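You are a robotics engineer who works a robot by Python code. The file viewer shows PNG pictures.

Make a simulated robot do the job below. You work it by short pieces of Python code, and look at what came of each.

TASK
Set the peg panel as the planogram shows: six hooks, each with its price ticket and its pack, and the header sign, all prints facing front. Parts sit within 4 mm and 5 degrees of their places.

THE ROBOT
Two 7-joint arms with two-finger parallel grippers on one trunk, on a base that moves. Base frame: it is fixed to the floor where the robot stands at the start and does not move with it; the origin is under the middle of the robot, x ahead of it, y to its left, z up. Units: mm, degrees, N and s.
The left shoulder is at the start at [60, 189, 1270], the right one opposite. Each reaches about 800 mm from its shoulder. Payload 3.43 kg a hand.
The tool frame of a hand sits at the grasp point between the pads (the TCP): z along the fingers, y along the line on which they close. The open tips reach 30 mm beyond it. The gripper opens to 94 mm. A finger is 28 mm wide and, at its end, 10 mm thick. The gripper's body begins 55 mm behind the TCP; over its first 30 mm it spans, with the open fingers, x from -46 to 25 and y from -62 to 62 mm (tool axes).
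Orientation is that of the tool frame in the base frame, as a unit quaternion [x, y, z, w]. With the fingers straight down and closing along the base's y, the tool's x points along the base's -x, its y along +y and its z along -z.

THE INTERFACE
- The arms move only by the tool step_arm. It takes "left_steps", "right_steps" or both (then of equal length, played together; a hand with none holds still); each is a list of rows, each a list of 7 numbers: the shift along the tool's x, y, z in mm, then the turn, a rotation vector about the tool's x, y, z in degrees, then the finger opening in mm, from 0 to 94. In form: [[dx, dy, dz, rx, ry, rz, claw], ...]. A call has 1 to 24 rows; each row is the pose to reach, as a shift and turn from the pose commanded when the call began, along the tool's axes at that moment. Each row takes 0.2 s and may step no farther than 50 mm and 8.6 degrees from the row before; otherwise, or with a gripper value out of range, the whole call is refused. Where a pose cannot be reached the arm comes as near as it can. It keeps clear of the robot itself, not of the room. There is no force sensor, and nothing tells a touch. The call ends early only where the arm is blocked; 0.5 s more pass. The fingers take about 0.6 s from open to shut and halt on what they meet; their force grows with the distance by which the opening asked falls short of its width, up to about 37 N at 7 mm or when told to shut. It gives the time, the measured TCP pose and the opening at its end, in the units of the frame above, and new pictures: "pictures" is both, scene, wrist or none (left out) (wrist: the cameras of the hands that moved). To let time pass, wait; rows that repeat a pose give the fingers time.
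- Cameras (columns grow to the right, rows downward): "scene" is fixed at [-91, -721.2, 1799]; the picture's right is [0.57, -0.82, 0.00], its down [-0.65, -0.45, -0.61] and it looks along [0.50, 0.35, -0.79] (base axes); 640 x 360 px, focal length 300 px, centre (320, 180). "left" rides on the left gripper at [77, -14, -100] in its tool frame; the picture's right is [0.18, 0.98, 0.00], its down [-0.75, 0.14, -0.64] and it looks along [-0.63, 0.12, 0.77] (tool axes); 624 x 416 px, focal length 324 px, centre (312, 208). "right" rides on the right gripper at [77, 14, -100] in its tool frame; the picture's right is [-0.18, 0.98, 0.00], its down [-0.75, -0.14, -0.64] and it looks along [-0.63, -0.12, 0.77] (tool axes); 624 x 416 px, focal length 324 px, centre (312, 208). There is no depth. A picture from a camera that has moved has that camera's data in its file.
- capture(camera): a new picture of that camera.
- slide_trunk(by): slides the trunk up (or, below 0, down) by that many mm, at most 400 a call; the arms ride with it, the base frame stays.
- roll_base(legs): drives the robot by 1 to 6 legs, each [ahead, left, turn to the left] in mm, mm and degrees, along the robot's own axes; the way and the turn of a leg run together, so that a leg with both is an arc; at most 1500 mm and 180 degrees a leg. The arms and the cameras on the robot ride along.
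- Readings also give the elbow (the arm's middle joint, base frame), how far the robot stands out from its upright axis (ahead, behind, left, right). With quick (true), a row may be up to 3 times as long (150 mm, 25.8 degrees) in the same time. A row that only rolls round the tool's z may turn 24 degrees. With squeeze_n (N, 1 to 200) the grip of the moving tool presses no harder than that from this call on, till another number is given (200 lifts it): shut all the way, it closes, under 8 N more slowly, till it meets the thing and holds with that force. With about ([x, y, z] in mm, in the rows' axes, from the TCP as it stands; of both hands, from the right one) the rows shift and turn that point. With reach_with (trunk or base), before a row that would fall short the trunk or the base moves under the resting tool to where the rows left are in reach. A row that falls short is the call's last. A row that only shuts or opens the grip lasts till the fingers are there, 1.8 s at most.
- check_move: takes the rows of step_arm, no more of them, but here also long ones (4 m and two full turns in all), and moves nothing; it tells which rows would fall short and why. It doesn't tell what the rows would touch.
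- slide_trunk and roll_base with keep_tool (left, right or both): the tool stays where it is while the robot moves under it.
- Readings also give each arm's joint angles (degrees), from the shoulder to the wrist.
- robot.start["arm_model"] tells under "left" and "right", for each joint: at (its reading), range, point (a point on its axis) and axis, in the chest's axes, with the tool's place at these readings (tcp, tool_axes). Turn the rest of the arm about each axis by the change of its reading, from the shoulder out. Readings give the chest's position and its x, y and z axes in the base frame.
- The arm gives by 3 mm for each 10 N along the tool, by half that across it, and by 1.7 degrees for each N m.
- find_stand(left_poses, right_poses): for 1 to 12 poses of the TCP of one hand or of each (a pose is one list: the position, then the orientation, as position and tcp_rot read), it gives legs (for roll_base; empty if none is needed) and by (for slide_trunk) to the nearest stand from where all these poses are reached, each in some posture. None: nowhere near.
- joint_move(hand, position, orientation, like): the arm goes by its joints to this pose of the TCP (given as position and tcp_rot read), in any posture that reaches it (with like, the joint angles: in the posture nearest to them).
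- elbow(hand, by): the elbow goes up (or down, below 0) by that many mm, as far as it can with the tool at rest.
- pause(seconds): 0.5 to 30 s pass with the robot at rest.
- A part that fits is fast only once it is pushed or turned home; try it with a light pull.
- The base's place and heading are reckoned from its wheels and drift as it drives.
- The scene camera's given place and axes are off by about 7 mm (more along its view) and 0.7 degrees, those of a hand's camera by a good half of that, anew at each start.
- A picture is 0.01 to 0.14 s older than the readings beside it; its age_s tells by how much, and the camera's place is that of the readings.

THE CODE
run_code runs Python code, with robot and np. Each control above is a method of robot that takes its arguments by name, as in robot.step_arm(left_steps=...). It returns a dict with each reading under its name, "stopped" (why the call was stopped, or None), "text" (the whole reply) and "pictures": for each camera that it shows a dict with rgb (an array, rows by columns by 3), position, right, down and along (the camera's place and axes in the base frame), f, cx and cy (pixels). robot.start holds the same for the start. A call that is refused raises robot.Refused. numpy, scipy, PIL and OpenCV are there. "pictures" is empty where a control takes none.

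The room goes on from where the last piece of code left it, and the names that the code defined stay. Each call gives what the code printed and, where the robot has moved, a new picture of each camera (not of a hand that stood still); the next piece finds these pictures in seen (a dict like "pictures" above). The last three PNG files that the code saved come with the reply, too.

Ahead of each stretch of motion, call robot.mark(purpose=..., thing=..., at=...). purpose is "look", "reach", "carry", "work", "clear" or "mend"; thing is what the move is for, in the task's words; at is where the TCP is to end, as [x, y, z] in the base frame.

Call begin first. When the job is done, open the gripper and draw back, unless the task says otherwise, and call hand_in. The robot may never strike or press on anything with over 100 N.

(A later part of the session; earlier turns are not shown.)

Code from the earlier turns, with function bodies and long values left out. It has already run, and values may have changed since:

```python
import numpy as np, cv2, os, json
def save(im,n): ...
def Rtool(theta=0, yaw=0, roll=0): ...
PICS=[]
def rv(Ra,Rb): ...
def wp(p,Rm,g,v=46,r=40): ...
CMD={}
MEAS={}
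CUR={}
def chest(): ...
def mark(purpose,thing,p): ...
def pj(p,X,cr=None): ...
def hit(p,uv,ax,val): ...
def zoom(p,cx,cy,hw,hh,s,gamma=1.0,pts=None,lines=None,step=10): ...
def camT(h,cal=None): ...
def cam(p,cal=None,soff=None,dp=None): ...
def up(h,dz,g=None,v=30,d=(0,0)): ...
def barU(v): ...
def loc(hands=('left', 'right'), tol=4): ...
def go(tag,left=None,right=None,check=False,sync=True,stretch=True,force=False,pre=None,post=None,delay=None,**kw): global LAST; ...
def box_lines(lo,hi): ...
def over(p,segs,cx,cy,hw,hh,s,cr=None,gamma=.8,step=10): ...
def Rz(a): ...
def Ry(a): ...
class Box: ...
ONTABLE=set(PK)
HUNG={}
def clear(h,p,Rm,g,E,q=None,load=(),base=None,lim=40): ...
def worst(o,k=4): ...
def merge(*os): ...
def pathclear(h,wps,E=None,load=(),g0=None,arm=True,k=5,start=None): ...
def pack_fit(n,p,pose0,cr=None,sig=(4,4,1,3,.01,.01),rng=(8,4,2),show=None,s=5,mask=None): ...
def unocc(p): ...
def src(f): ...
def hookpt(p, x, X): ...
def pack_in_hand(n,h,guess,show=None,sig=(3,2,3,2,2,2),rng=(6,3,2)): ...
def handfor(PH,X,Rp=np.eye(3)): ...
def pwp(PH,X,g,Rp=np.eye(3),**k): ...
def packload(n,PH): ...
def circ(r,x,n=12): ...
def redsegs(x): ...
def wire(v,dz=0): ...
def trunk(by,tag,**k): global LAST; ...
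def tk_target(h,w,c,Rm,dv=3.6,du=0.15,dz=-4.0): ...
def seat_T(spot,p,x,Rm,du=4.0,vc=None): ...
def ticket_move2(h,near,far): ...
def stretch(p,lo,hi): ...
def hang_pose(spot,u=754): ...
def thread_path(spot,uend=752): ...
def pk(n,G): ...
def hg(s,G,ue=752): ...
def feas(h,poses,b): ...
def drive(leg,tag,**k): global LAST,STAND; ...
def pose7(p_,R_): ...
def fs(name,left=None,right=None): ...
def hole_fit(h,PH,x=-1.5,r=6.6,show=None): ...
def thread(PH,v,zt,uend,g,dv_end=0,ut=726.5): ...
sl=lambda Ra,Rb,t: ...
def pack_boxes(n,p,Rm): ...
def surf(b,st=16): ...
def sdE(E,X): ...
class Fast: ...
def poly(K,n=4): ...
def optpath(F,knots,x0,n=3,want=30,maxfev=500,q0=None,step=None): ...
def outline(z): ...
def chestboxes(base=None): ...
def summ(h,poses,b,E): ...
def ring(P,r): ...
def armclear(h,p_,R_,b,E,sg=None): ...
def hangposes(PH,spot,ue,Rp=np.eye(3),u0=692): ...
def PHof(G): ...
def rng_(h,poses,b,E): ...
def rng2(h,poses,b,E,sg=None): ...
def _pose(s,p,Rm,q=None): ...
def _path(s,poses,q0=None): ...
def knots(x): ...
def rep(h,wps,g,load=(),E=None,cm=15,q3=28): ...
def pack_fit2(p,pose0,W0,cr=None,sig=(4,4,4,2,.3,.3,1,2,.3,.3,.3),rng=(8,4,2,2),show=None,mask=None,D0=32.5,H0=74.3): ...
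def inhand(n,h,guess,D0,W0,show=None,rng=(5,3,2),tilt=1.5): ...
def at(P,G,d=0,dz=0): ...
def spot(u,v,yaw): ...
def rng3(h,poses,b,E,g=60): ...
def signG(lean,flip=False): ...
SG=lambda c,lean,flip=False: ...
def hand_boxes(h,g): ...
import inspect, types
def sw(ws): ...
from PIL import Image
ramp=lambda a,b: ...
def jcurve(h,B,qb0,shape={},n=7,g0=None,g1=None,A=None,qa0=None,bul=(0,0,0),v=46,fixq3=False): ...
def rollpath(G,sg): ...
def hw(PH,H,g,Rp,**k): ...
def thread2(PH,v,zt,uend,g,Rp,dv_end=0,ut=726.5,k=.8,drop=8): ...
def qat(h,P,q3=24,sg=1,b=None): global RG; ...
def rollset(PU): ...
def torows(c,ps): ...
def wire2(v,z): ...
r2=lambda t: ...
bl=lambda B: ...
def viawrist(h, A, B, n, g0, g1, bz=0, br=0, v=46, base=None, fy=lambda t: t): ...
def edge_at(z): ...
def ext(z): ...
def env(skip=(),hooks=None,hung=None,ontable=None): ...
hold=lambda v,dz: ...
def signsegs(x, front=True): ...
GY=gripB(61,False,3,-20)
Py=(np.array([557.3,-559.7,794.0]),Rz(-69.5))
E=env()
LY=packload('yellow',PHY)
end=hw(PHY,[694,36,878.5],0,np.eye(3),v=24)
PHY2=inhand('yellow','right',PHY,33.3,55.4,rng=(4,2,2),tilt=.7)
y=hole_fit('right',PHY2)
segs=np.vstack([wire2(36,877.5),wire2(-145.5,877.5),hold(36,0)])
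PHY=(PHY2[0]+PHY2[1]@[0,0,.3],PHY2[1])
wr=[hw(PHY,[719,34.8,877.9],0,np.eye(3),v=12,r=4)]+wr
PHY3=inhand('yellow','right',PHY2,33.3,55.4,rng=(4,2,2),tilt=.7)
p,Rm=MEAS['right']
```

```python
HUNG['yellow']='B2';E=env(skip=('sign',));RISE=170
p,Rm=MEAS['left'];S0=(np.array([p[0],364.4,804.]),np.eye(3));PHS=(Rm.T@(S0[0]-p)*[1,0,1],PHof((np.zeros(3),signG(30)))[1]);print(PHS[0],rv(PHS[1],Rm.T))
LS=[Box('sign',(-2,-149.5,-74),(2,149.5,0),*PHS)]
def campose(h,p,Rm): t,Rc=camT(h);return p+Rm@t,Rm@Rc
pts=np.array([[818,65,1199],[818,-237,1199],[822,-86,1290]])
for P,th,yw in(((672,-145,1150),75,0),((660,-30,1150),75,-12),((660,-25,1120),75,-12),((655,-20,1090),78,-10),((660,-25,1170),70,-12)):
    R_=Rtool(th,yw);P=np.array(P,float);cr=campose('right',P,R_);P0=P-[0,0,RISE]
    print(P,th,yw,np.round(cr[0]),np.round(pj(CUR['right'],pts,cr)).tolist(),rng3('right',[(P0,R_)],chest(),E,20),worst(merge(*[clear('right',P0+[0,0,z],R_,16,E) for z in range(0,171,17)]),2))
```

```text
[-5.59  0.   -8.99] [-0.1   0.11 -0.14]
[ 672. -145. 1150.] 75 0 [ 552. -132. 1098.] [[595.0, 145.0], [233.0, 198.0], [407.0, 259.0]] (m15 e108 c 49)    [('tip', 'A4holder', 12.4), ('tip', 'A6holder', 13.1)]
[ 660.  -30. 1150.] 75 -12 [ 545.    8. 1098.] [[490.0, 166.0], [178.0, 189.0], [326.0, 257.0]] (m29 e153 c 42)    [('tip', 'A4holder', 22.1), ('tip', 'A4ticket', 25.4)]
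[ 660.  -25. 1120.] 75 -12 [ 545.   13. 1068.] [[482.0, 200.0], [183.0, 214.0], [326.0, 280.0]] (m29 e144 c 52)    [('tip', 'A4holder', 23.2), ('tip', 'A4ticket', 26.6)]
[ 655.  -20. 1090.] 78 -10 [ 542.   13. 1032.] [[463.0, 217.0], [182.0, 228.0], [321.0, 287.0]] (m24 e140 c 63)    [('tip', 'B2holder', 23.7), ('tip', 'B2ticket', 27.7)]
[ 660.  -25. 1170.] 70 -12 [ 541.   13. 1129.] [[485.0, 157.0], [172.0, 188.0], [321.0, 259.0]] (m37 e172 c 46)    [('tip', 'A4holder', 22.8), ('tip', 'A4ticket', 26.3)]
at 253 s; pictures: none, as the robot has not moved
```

```python
p,Rm=MEAS['right']
wr=[wp(p+[-72,0,0],Rm,68,v=28,r=22),wp([660,-25,1000],Rtool(70,-12),16,v=40)]
pl_,Rl=MEAS['left'];wl=[wp(pl_+[0,0,28],Rl,0,v=9,r=5),wp(pl_+[0,0,70],Rl,0,v=20)]
pathclear('right',wr,g0=68)
mark('carry','header sign',wl[-1]['p'])
go('sg_lift',left=wl,right=wr,pre={'right':68})
a=PICS[185]['rgb'].astype(int);b_=CUR['left']['rgb'].astype(int)
save(zoom(CUR['left'],330,130,100,130,4,gamma=.6,step=20),'c.png')
```

```text
right clearance [('finger', 'yellow', 1.1), ('tip', 'yellow', 2.9), ('bump', 'B2holder', 9.4), ('bump', 'B2ticket', 11.9), ('tip', 'B2holder', 16.2)] end q [-39.  24.  64. 101.  49. -75.   7.]
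9 rows, t 255.9
sg_lift {'left': 187, 'right': 188}
  left meas [756.21 366.37 865.41] -cmd [-0.13  1.61  1.99] rot [ 0.16  0.03 -0.09] grip 7.5 q [25.6, 74.5, 11.6, 57.8, -146.7, -54.7, 40.5]
  right meas [ 661.36  -25.12 1000.37] -cmd [ 1.36 -0.12  0.37] rot [-0.48 -0.08  0.08] grip 15.7 q [-39.4, 16.1, 72.7, 95.5, 49.7, -72.8, 3.8]
at 256 s; pictures: scene, right, left, c.png
```

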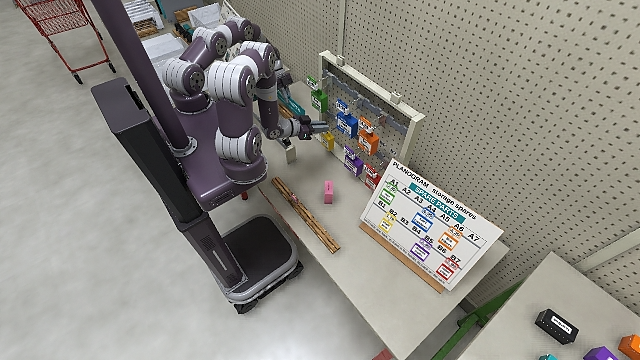

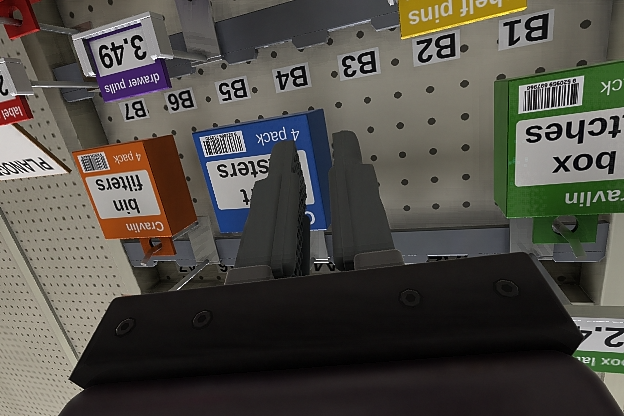

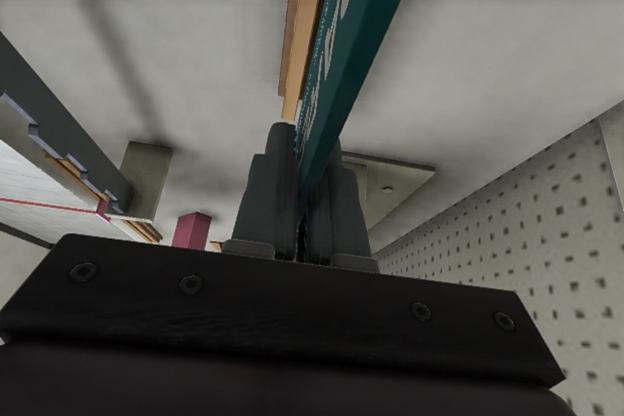

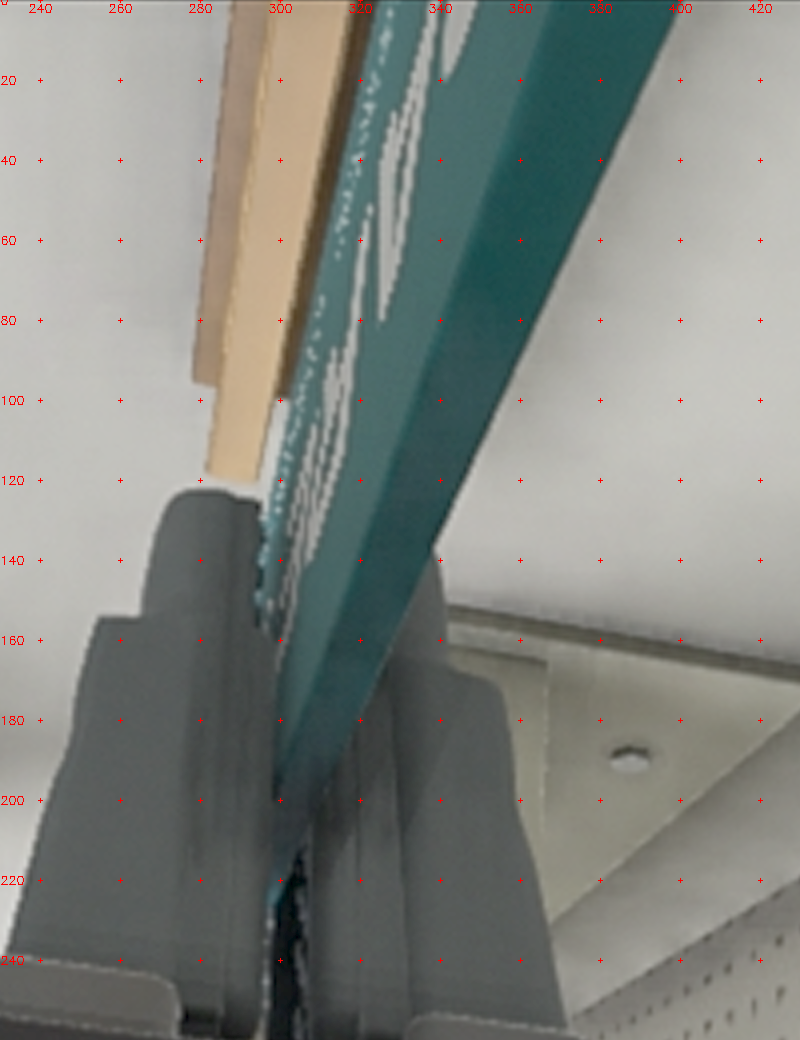

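```python
loc(('right',),5)
p,Rm=MEAS['right'];print(worst(merge(*[clear('right',p+[0,0,z],Rm,16,E) for z in range(0,176,16)]),2))
mark('carry','header sign',MEAS['left'][0]+[0,0,RISE])
trunk(RISE,'sg_trunk')
loc(('right',),5)
save(zoom(CUR['left'],330,130,100,130,4,gamma=.6,step=20),'c.png')
def sh(X,g=0,Rp=np.eye(3),**k): return pwp(PHS,np.array(X,float)+Rp@[0,0,74],g,Rp,**k)   # X: middle of the sign's bottom edge
wl=[sh([758,345,1150],v=38,r=70),sh([800,130,1238],v=38,r=70),sh([822.4,-85.9,1230],v=34,r=15),sh([822.4,-85.9,1210],v=16)]
rep('left',wl,8,load=LS,E=E,q3=8);go('t',left=wl+[sh([822.4,-85.9,1169])],check=True)
```

```text
holes 188 16 19
  right loc [ 660.5   -24.9  1000.44] -cmd [0.5  0.1  0.44] rot [-0.49 -0.09  0.04] dp [-0.57  0.14  0.06 -0.03  0.01  0.01]
[('tip', 'A4holder', 22.2), ('tip', 'A4ticket', 25.7)]
trunk None 169.39999999999986 [ 242.81   65.17 1393.8 ]
sg_trunk {'left': 189, 'right': 190}
  left meas [ 753.89  367.2  1034.5 ] -cmd [-2.44  2.44  1.69] rot [ 0.1   0.04 -0.03] grip 7.5 q [25.6, 76.8, 6.0, 62.0, -146.3, -53.9, 39.9]
  right meas [ 660.59  -26.   1169.26] -cmd [ 0.59 -1.   -0.14] rot [-0.5  -0.17  0.04] grip 15.7 q [-39.5, 16.1, 73.3, 94.9, 49.8, -72.9, 3.7]
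holes 190 2 2
  right loc [ 660.96  -25.45 1169.85] -cmd [ 0.96 -0.45  0.45] rot [-0.56 -0.23  0.01] dp [ 0.3   0.33  0.46 -0.02 -0.06  0.05]
[ 754  366 1046] [('chestplate', 84), ('column', 84)] [25, 74, 8, 62, -146, -54, 40]
[ 755  362 1077] [('chestplate', 84), ('column', 84)] [25, 69, 8, 66, -146, -55, 41]
[ 756  358 1113] [('chestplate', 84), ('column', 84)] [24, 64, 8, 70, -147, -56, 43]
[ 757  353 1149] [('chestplate', 84), ('column', 84)] [24, 59, 8, 73, -148, -58, 45]
[ 758  343 1183] [('chestplate', 84), ('column', 84)] [23, 54, 8, 75, -148, -60, 47]
[ 762  323 1213] [('chestplate', 84), ('column', 84)] [20, 50, 8, 76, -148, -62, 50]
[ 768  294 1234] [('postL', 32), ('chestplate', 84)] [17, 47, 8, 78, -147, -62, 54]
[ 774  261 1248] [('postL', 29), ('beam', 30)] [13, 45, 8, 78, -146, -61, 57]
[ 781  228 1261] [('postL', 33), ('beam', 34)] [9, 43, 8, 78, -146, -61, 61]
[ 787  195 1275] [('clipL', 27), ('postL', 42)] [5, 42, 8, 77, -145, -61, 66]
[ 793  162 1287] [('clipL', 30), ('postL', 53)] [1, 42, 8, 74, -145, -61, 70]
[ 799  129 1294] [('clipL', 34), ('postL', 60)] [-3, 42, 8, 72, -145, -61, 75]
[ 803   95 1298] [('clipL', 36), ('beam', 64)] [-7, 43, 8, 69, -145, -61, 79]
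[ 807   63 1299] [('clipL', 36), ('beam', 64)] [-10, 45, 8, 66, -146, -61, 83]
[ 810   30 1298] [('clipL', 34), ('postL', 63)] [-14, 47, 8, 61, -146, -61, 87]
[ 814   -2 1297] [('clipL', 33), ('beam', 62)] [-17, 50, 8, 56, -147, -61, 92]
[ 817  -34 1295] [('clipL', 32), ('beam', 61)] [-20, 53, 8, 49, -148, -62, 96]
[ 820  -66 1294] [('clipL', 31), ('beam', 60)] [-23, 58, 8, 40, -149, -65, 102]
[ 822  -86 1284] [('clipL', 21), ('clipR', 21)] [-25, 62, 8, 33, -150, -66, 105]
[ 822  -86 1273] [('clipL', 10), ('clipR', 10)] [-25, 63, 8, 34, -150, -65, 104]
t 21 rows: every row is in reach
at 259 s; pictures: scene, right, left, c.png
```

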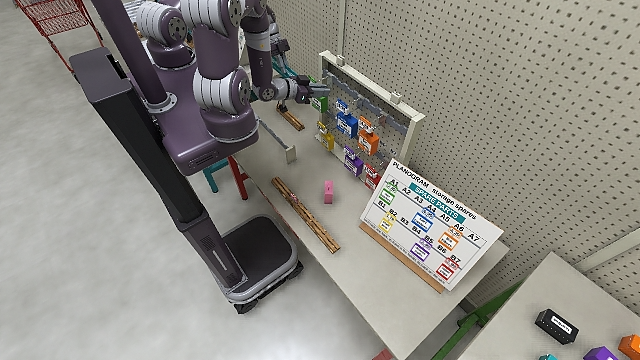

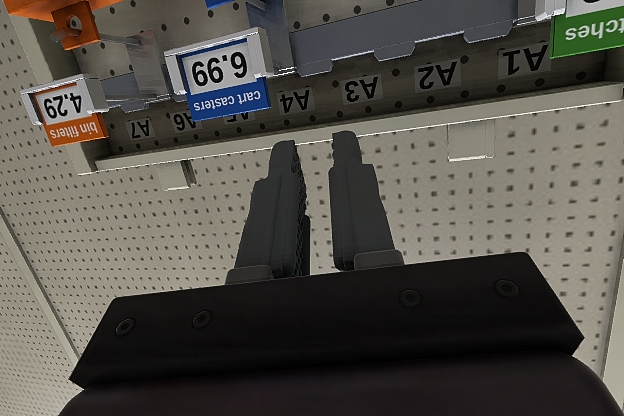

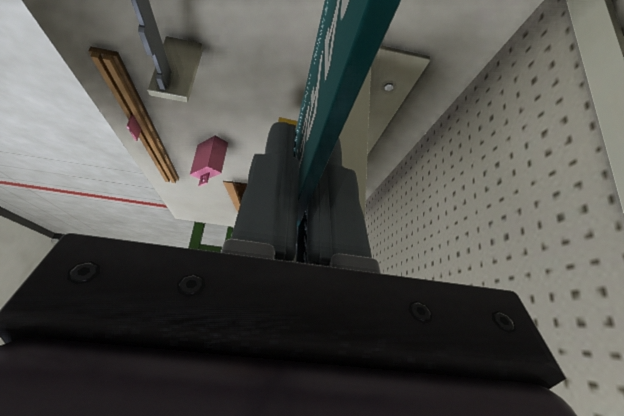

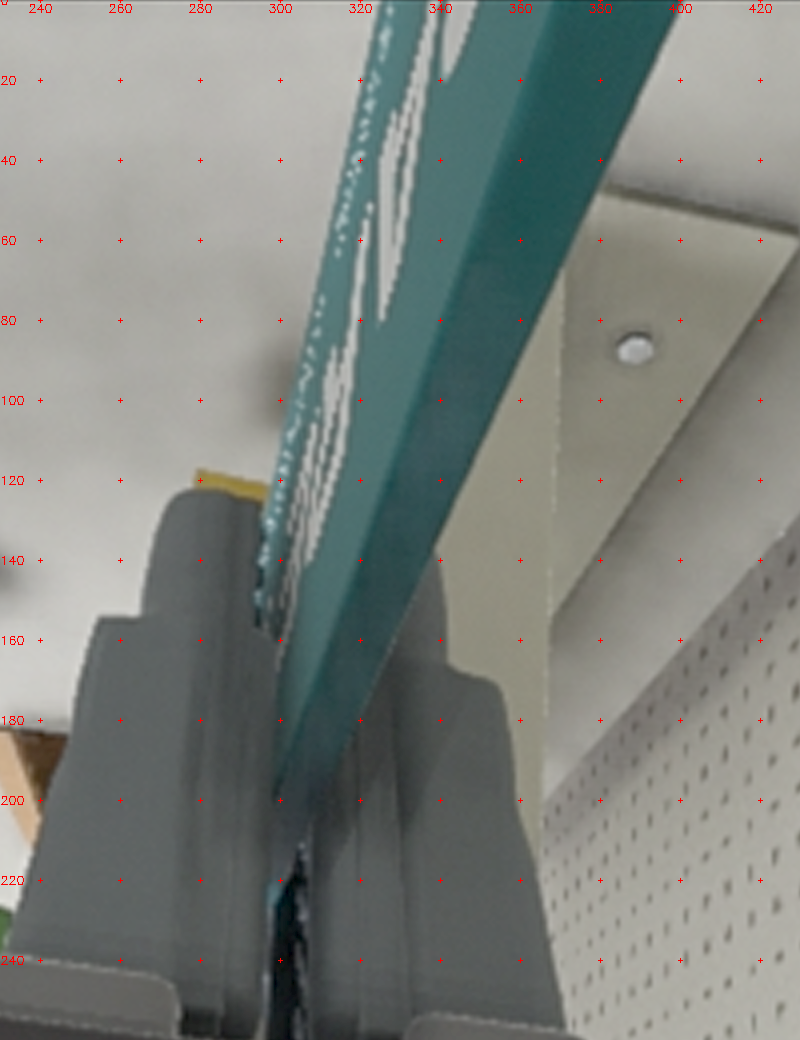

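```python
mark('carry','header sign',wl[-1]['p'])
go('sg_hover',left=wl)
def clipsegs():
    return np.vstack([box_lines((814,39,1169.5),(830,71,1199.4)),box_lines((815,-243,1169.5),(831,-210.5,1199.4)),[[(803,-340,1169.5),(803,165,1169.5)]],[[(803,-320,1152),(803,148,1152)]]])
def signbox(dx=np.zeros(3)):
    p,Rm=MEAS['left'];return (box_lines((-1.9,-149.4,-74),(1.9,149.4,0))@PHS[1].T+PHS[0])@Rm.T+p+dx
segs=np.vstack([clipsegs(),signbox()])
save(over(CUR['right'],segs,475,170,45,35,12,gamma=.7),'a.png');save(over(CUR['right'],segs,180,195,45,35,12,gamma=.7),'b.png')
save(over(CUR['left'],segs,312,130,130,130,4,gamma=.7,step=20),'c.png')
```

```text
19 rows, t 263.5
sg_hover {'left': 191, 'right': 192}
  left meas [ 824.52  -85.18 1273.46] -cmd [2.12 0.38 0.04] rot [-0.05  0.21 -0.12] grip 7.5 q [-24.3, 67.4, -6.2, 46.3, -149.5, -62.7, 102.5]
at 264 s; pictures: scene, left, a.png, b.png, c.png
```

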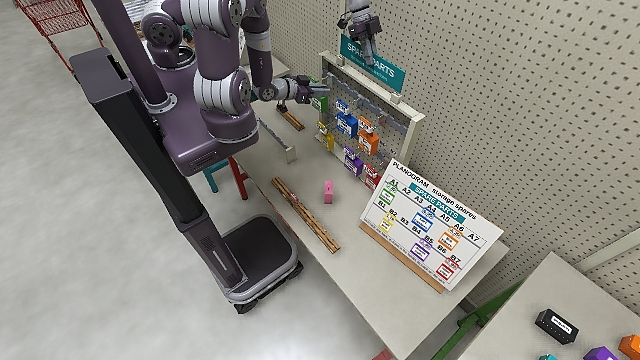

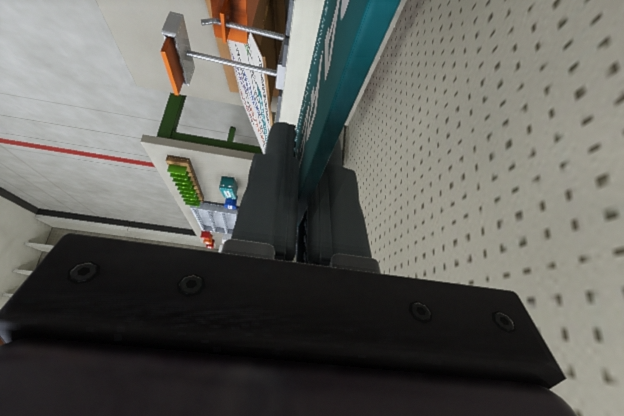

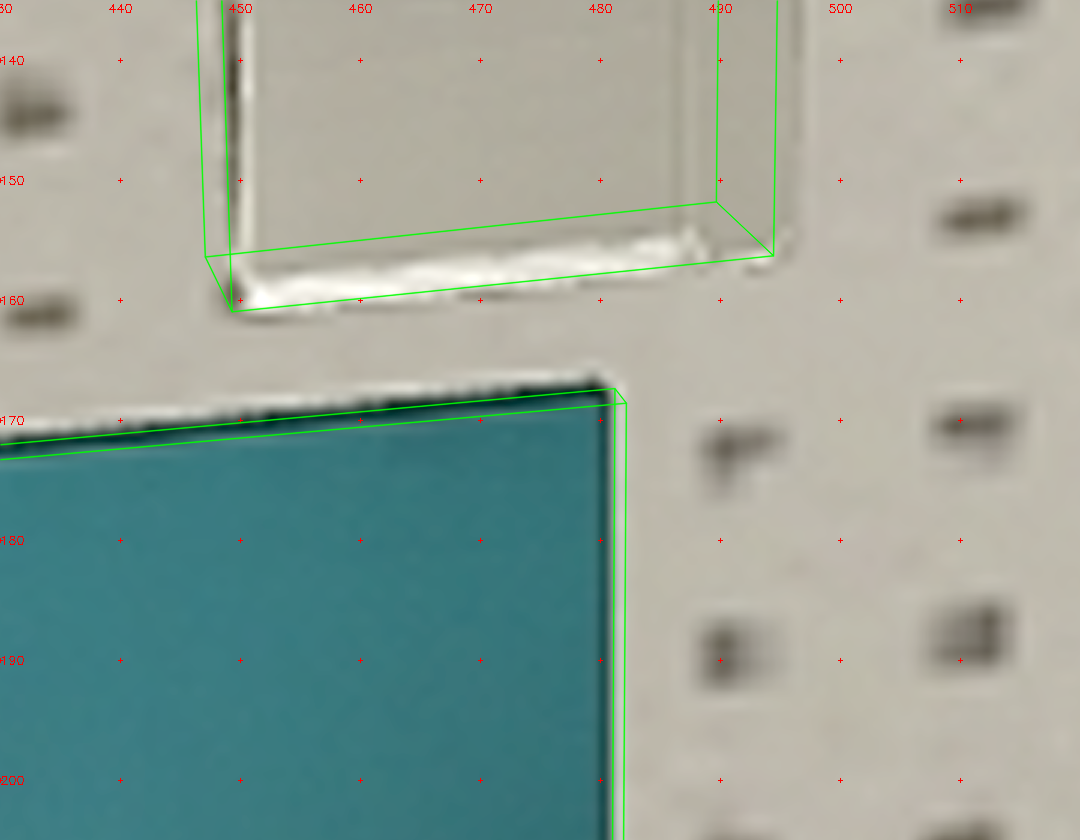

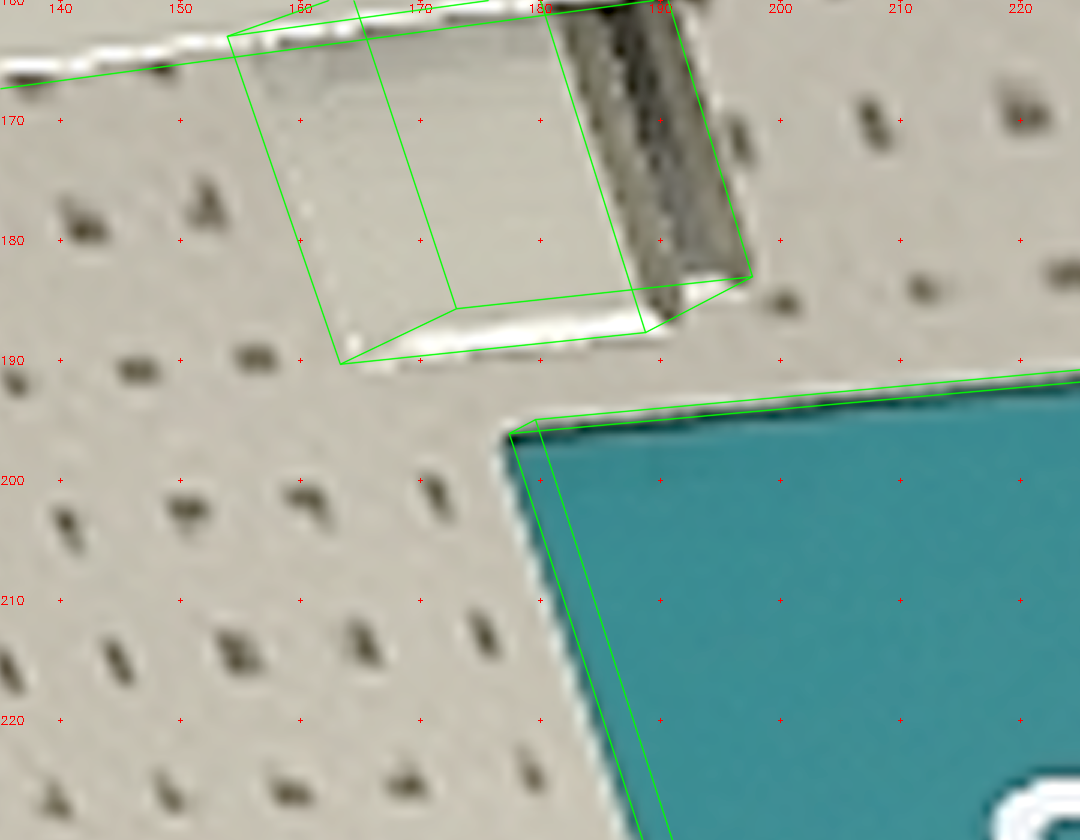

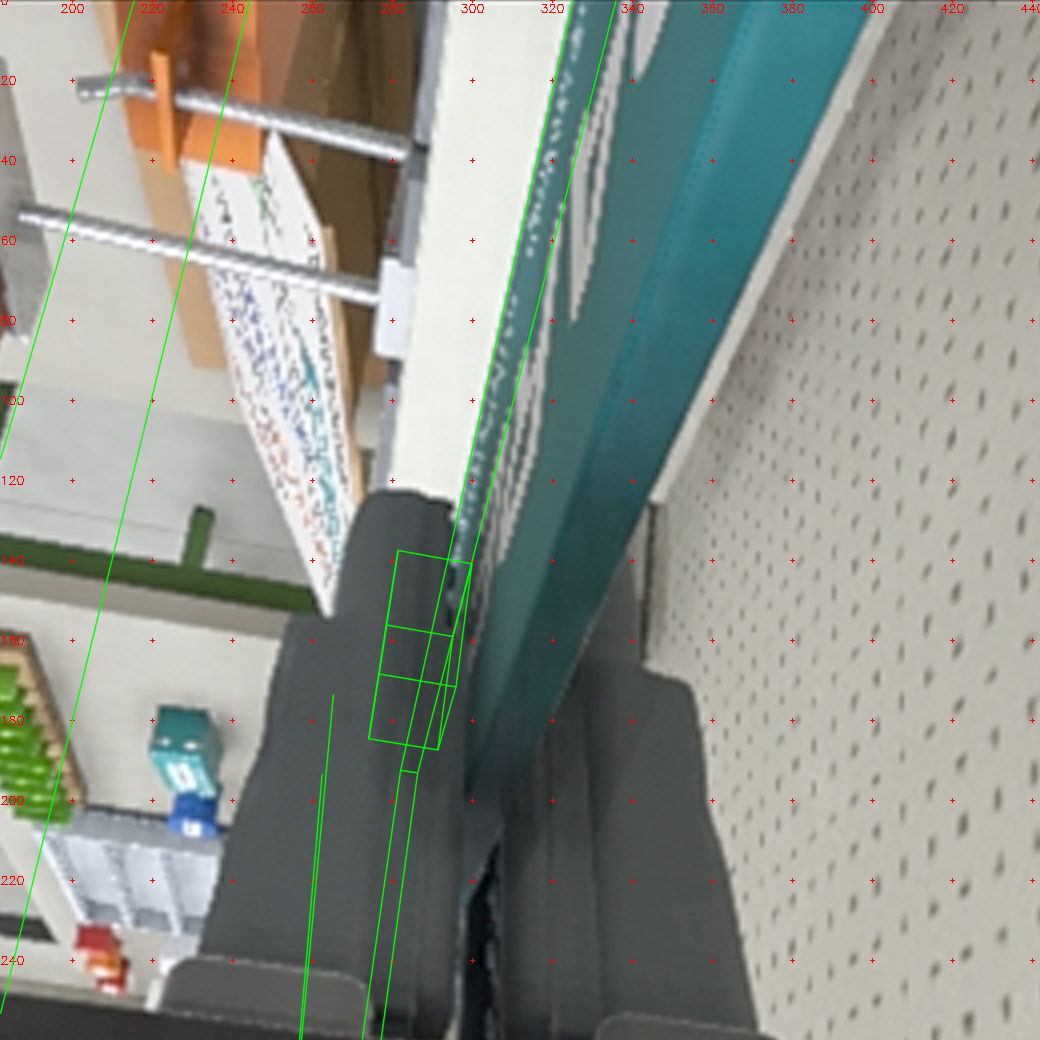

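```python
pr=CUR['right']
def zs(p,cx,cy,hw,hh,s,lo,hi,**k):
    q=dict(p);q['rgb']=np.clip((p['rgb'].astype(float)-lo)*255/(hi-lo),0,255).astype(np.uint8);return zoom(q,cx,cy,hw,hh,s,**k)
save(zs(pr,472,146,36,30,15,130,235),'a.png');save(zs(pr,178,178,30,25,18,110,235),'b.png')
for uv in((449.5,150),(486.5,148),(496.5,148)): print(uv,hit(pr,uv,0,815))
for uv in((160,178),(186.5,178),(196,176)): print(uv,hit(pr,uv,0,816),hit(pr,uv,1,-210.5))
for uv in((480.8,167.8),(177,196.3)): print(uv,hit(pr,uv,0,822.6))
```

```text
(449.5, 150) [ 815.     39.48 1190.81]
(486.5, 148) [ 815.     65.69 1192.5 ]
(496.5, 148) [ 815.     72.52 1193.36]
(160, 178) [ 816.   -242.8  1185.98] [ 781.18 -210.5  1178.79]
(186.5, 178) [ 816.   -210.39 1189.22] [ 816.14 -210.5  1189.25]
(196, 176) [ 816.   -198.46 1188.3 ] [ 831.72 -210.5  1191.68]
(480.8, 167.8) [ 822.6    63.15 1209.92]
(177, 196.3) [ 822.6  -235.03 1209.54]
at 264 s; pictures: a.png, b.png
```

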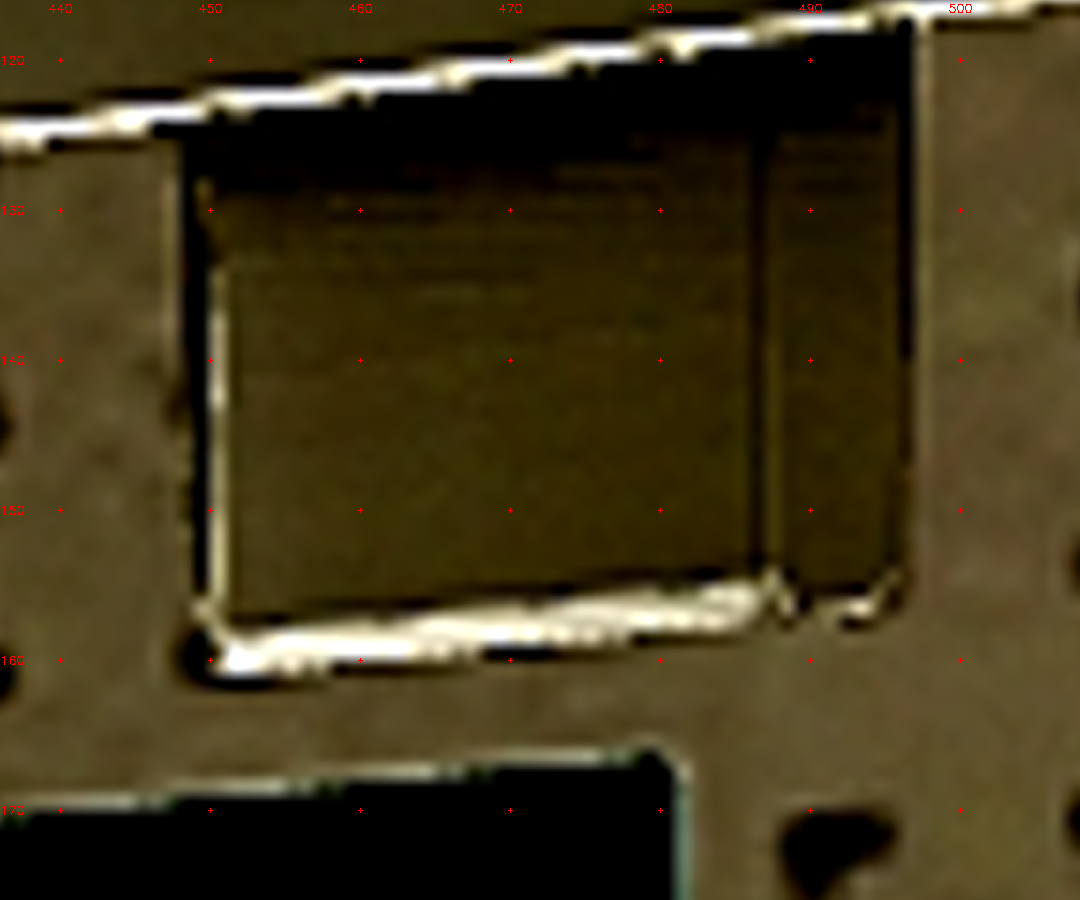

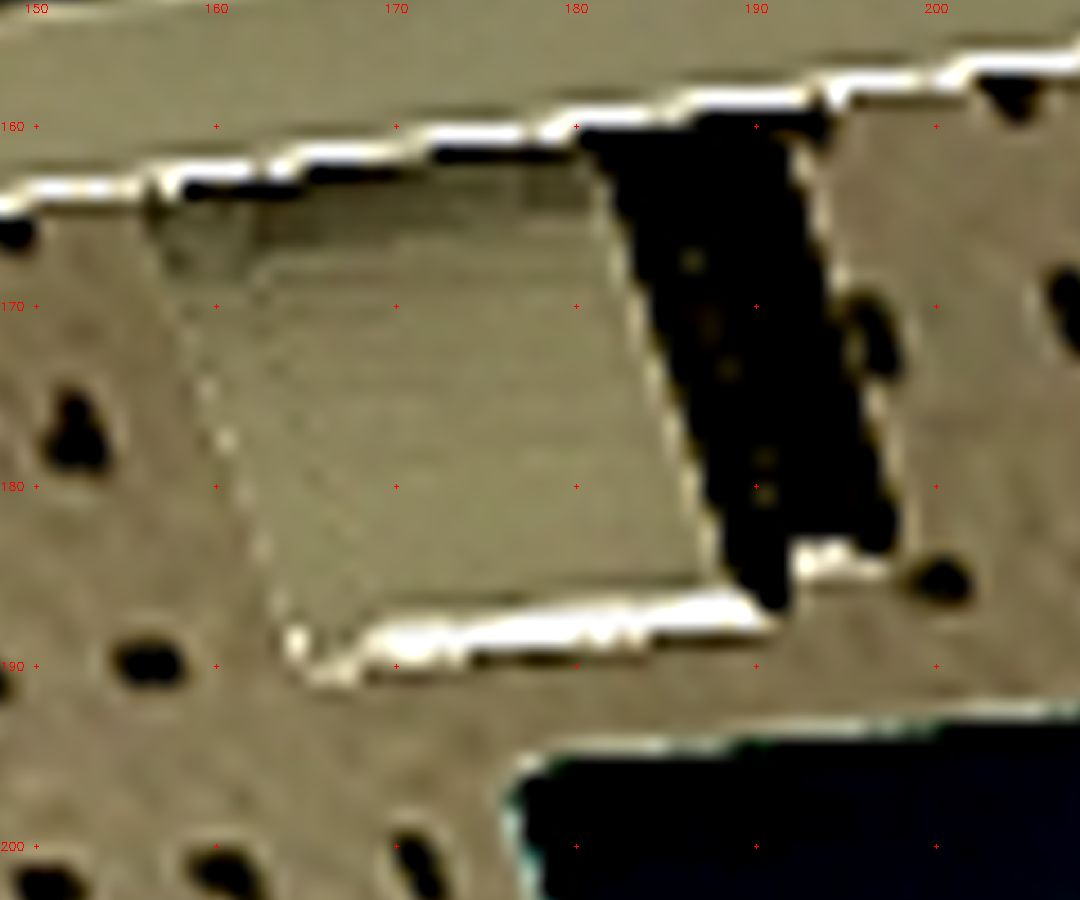

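```python
pl=CUR['left'];G_=cv2.GaussianBlur(pl['rgb'].astype(np.float32),(0,0),.6)
def edge_rows(x0,x1,r0,r1,w=3,step=6,G=G_):
    o=[]
    for r in range(r0,r1,step):
        xc=x0+(x1-x0)*(r-r0)/(r1-r0);xs=np.arange(xc-w,xc+w,.1)
        f=lambda d:cv2.remap(G,(xs+d-.5)[None].astype(np.float32),np.full((1,len(xs)),r,np.float32),cv2.INTER_CUBIC)[0]
        g=np.linalg.norm(f(.5)-f(-.5),axis=1);o.append((xs[g.argmax()],r+.5))
    return np.array(o)
def line_on(p,uvs,z):
    X=np.array([hit(p,uv,2,z) for uv in uvs]);k=np.polyfit(X[:,1]+85.9,X[:,0],1);return 'u at centre %.2f  yaw %.2f deg  v %.0f..%.0f rms %.2f'%(k[1],-np.degrees(k[0]),X[0,1],X[-1,1],np.std(X[:,0]-np.polyval(k,X[:,1]+85.9)))
print('beam front',line_on(pl,edge_rows(294,281.3,1,120),1169.5))
print('beam back',line_on(pl,edge_rows(408,349,1,122),1169.5))
print('sign bottom front',line_on(pl,edge_rows(324,298.5,1,120,w=2),1210))
print('sign top front',line_on(pl,edge_rows(367.5,306,1,175,w=3),1284))
print('sign top back',line_on(pl,edge_rows(399.5,316,1,180,w=3),1284))
p,Rm=MEAS['left'];print('model sign centre',p+Rm@PHS[0],rv(np.eye(3),Rm@PHS[1]),'camera',cam(pl)[0])
for q in PICS:
    if q['cam']=='scene': continue
    c,Rc=cam(q);X=np.array([[822,55,1190],[822,-226,1190.]]);d=(X-c)@Rc;uv=pj(q,X);ok=(d[:,2]>0)&(uv[:,0]>20)&(uv[:,0]<604)&(uv[:,1]>15)&(uv[:,1]<260)
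    if ok.any() and c[2]>1205: print(q['id'],q['cam'],q['tag'],np.round(c).astype(int).tolist(),[np.round(u).astype(int).tolist() if o else None for u,o in zip(uv,ok)])
```

```text
beam front u at centre 810.52  yaw 0.51 deg  v -87..-180 rms 0.30
beam back u at centre 864.04  yaw -0.80 deg  v -73..-172 rms 0.62
sign bottom front u at centre 822.50  yaw 0.14 deg  v -53..-122 rms 0.06
sign top front u at centre 822.60  yaw 0.15 deg  v 2..-44 rms 0.12
sign top back u at centre 826.11  yaw -0.07 deg  v 3..-46 rms 0.05
model sign centre [ 824.52  -85.56 1284.04] [0.21 0.02 0.13] camera [ 814.23   29.21 1323.14]
191 left sg_hover [814, 29, 1323] [None, [285, 168]]
at 264 s; pictures: none, as the robot has not moved
```

```python
segs=np.vstack([wire2(-205,1067.7),box_lines((710.3,-233.4,1094),(722,-176.6,1114)),[[(barU(-100),-100,1116),(barU(-260),-260,1116)]],[[(810.5,-70,1169.5),(810.5,-200,1169.5)]]])
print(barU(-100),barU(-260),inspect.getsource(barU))
save(over(pl,segs,235,62,80,62,7,gamma=.9),'a.png')
print(hit(pl,(201.5,22.8),2,1067.7),hit(pl,(201.5,22.8),1,-205))
for q in PICS:
    if q['cam']=='scene': continue
    c,Rc=cam(q);X=np.array([[822,55,1190],[822,-226,1190.]]);d=(X-c)@Rc;uv=pj(q,X);ok=(d[:,2]>0)&(uv[:,0]>10)&(uv[:,0]<614)&(uv[:,1]>5)&(uv[:,1]<290)
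    if ok.any() and c[2]>1100: print(q['id'],q['cam'],q['tag'],np.round(c).astype(int).tolist(),[np.round(u).astype(int).tolist() if o else None for u,o in zip(uv,ok)])
```

```text
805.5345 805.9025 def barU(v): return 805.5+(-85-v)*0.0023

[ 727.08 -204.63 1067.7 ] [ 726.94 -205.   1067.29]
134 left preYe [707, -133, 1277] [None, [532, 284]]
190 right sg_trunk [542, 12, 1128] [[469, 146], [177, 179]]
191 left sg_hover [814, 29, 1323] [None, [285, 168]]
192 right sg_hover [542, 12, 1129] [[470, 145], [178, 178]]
at 264 s; pictures: a.png
```

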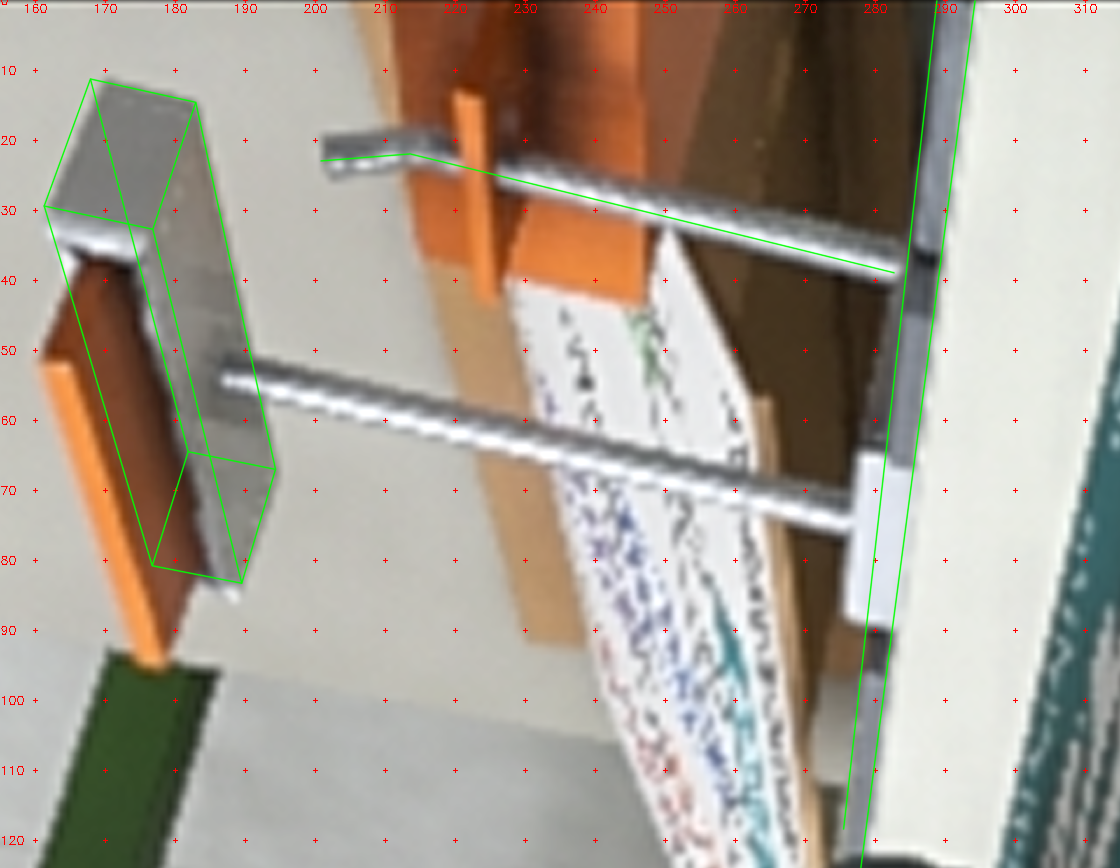

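```python
p,Rm=MEAS['left'];d=np.array([-1.5+.8,.6,0])
wl=[wp(p+d+[0,0,-7],Rm,0,v=6,r=2),wp(p+d+[0,0,-17],Rm,0,v=4)]
mark('carry','header sign',wl[-1]['p'])
go('sg_in',left=wl)
pr=CUR['right'];segs=np.vstack([clipsegs(),signbox()])
save(over(pr,segs,475,160,45,35,12,gamma=.7),'a.png');save(over(pr,segs,180,188,45,35,12,gamma=.7),'b.png')
pl=CUR['left'];G_=cv2.GaussianBlur(pl['rgb'].astype(np.float32),(0,0),.6);p,Rm=MEAS['left'];zb=(p+Rm@PHS[0])[2]-74;print('bottom',zb)
print('sign bottom front',line_on(pl,edge_rows(324,298.5,1,120,w=2,G=G_),zb))
print('sign top front',line_on(pl,edge_rows(367.5,306,1,175,w=3,G=G_),zb+74))
```

```text
4 rows, t 264.8
sg_in {'left': 193, 'right': 194}
  left meas [ 823.48  -85.43 1256.53] -cmd [-0.34 -0.84  0.07] rot [ 0.01  0.21 -0.  ] grip 7.5 q [-24.3, 67.5, -4.9, 47.7, -149.0, -60.4, 101.1]
bottom 1193.112903424929
sign bottom front u at centre 821.42  yaw 0.14 deg  v -53..-122 rms 0.05
sign top front u at centre 821.62  yaw 0.17 deg  v 2..-45 rms 0.08
at 265 s; pictures: scene, left, a.png, b.png
```

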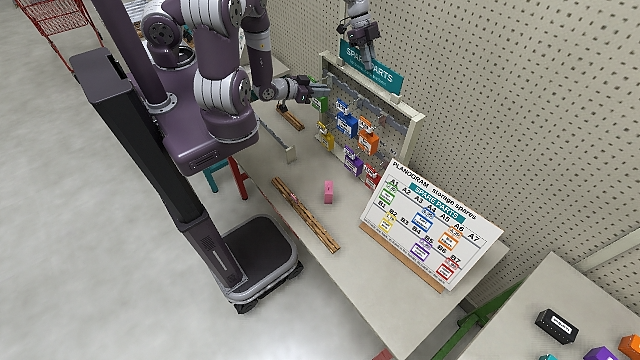

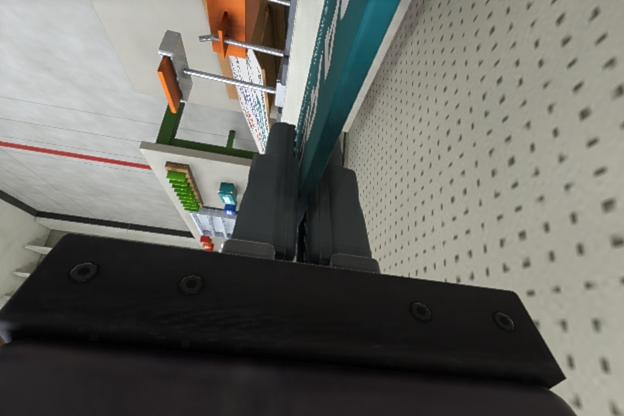

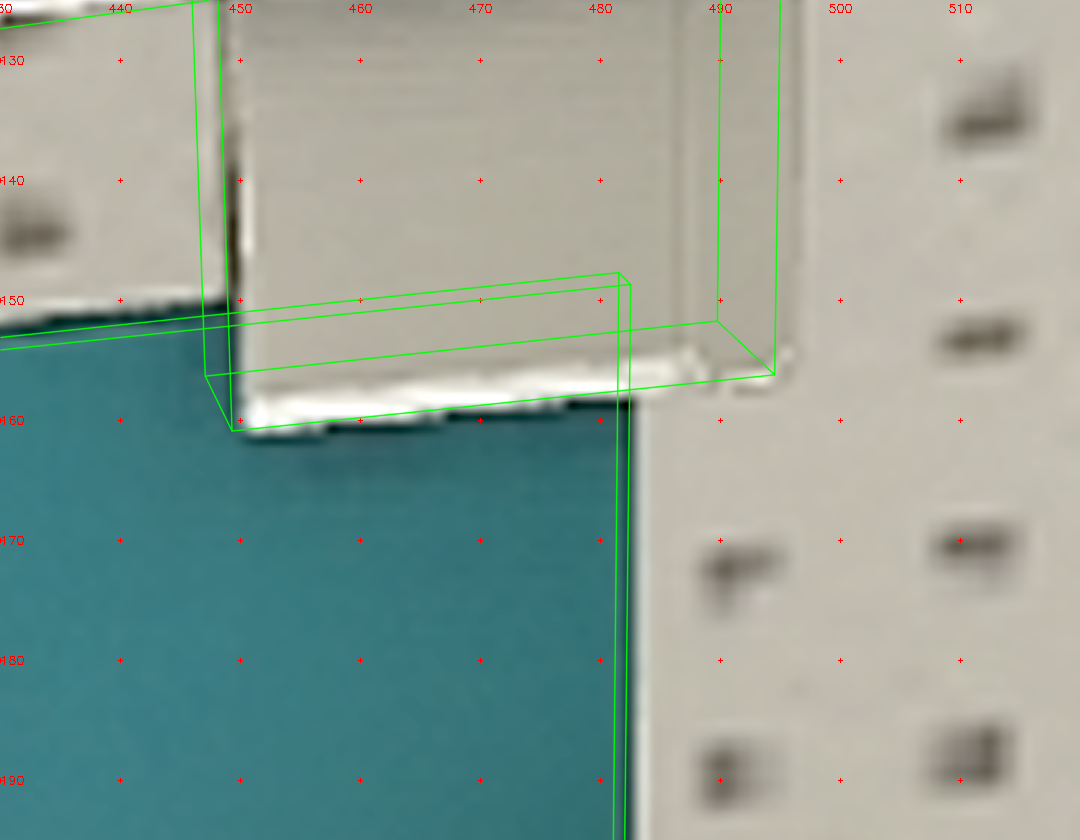

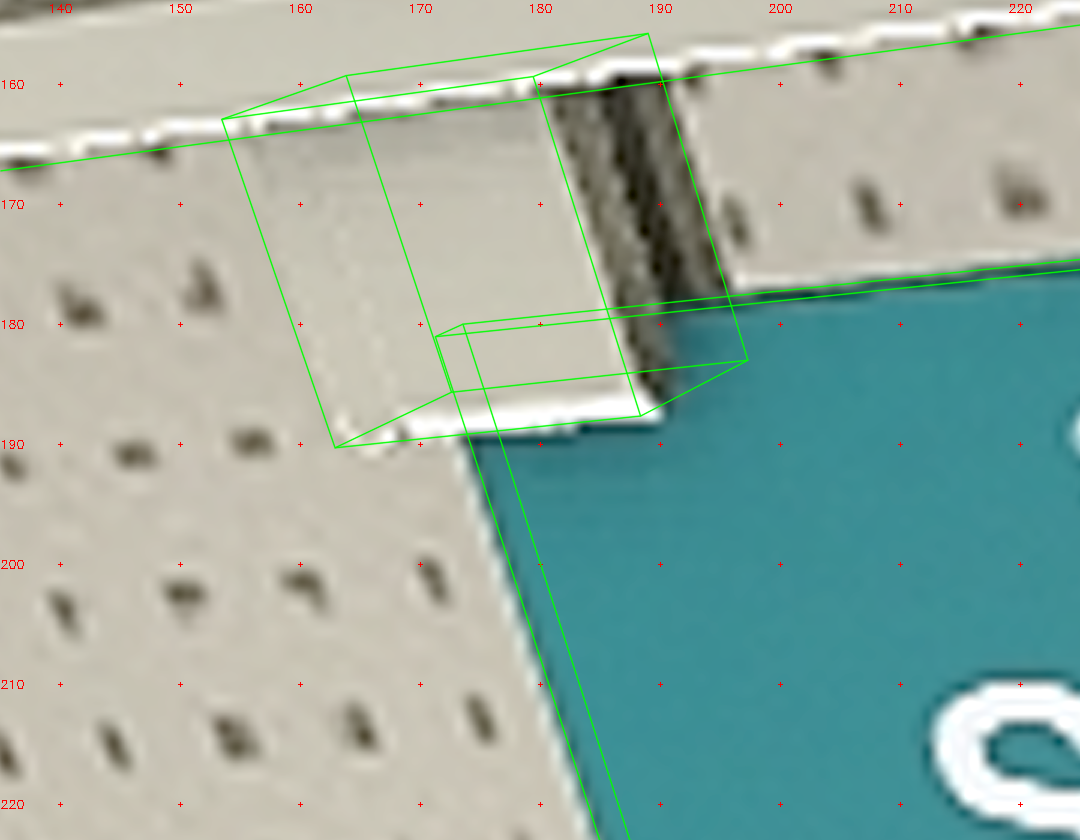

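```python
pc,Rc_,_=CMD['left']
wl=[wp(pc+[0,0,-20],Rc_,0,v=8,r=2),wp(pc+[0,0,-25.6],Rc_,0,v=3)]
mark('work','header sign',wl[-1]['p'])
go('sg_home',left=wl,sync=False)
pr=CUR['right'];segs=np.vstack([clipsegs(),signbox()])
save(zoom(pr,460,150,60,45,9,gamma=.8),'a.png');save(zoom(pr,195,180,60,45,9,gamma=.8),'b.png')
p,Rm=MEAS['left'];print('bottom',(p+Rm@PHS[0])[2]-74)
Image.fromarray(pr['rgb'][::-1,::-1]).resize((1248,832),Image.BICUBIC).save('c.png')
```

```text
5 rows, t 266.0
sg_home {'left': 195, 'right': 196}
  left meas [ 823.06  -85.48 1234.39] -cmd [-0.75 -0.89  3.53] rot [-0.12 -0.   -0.02] grip 7.5 q [-24.3, 69.5, -4.0, 47.1, -148.1, -58.3, 99.6]
bottom 1170.971373200852
at 266 s; pictures: scene, left, a.png, b.png, c.png
```

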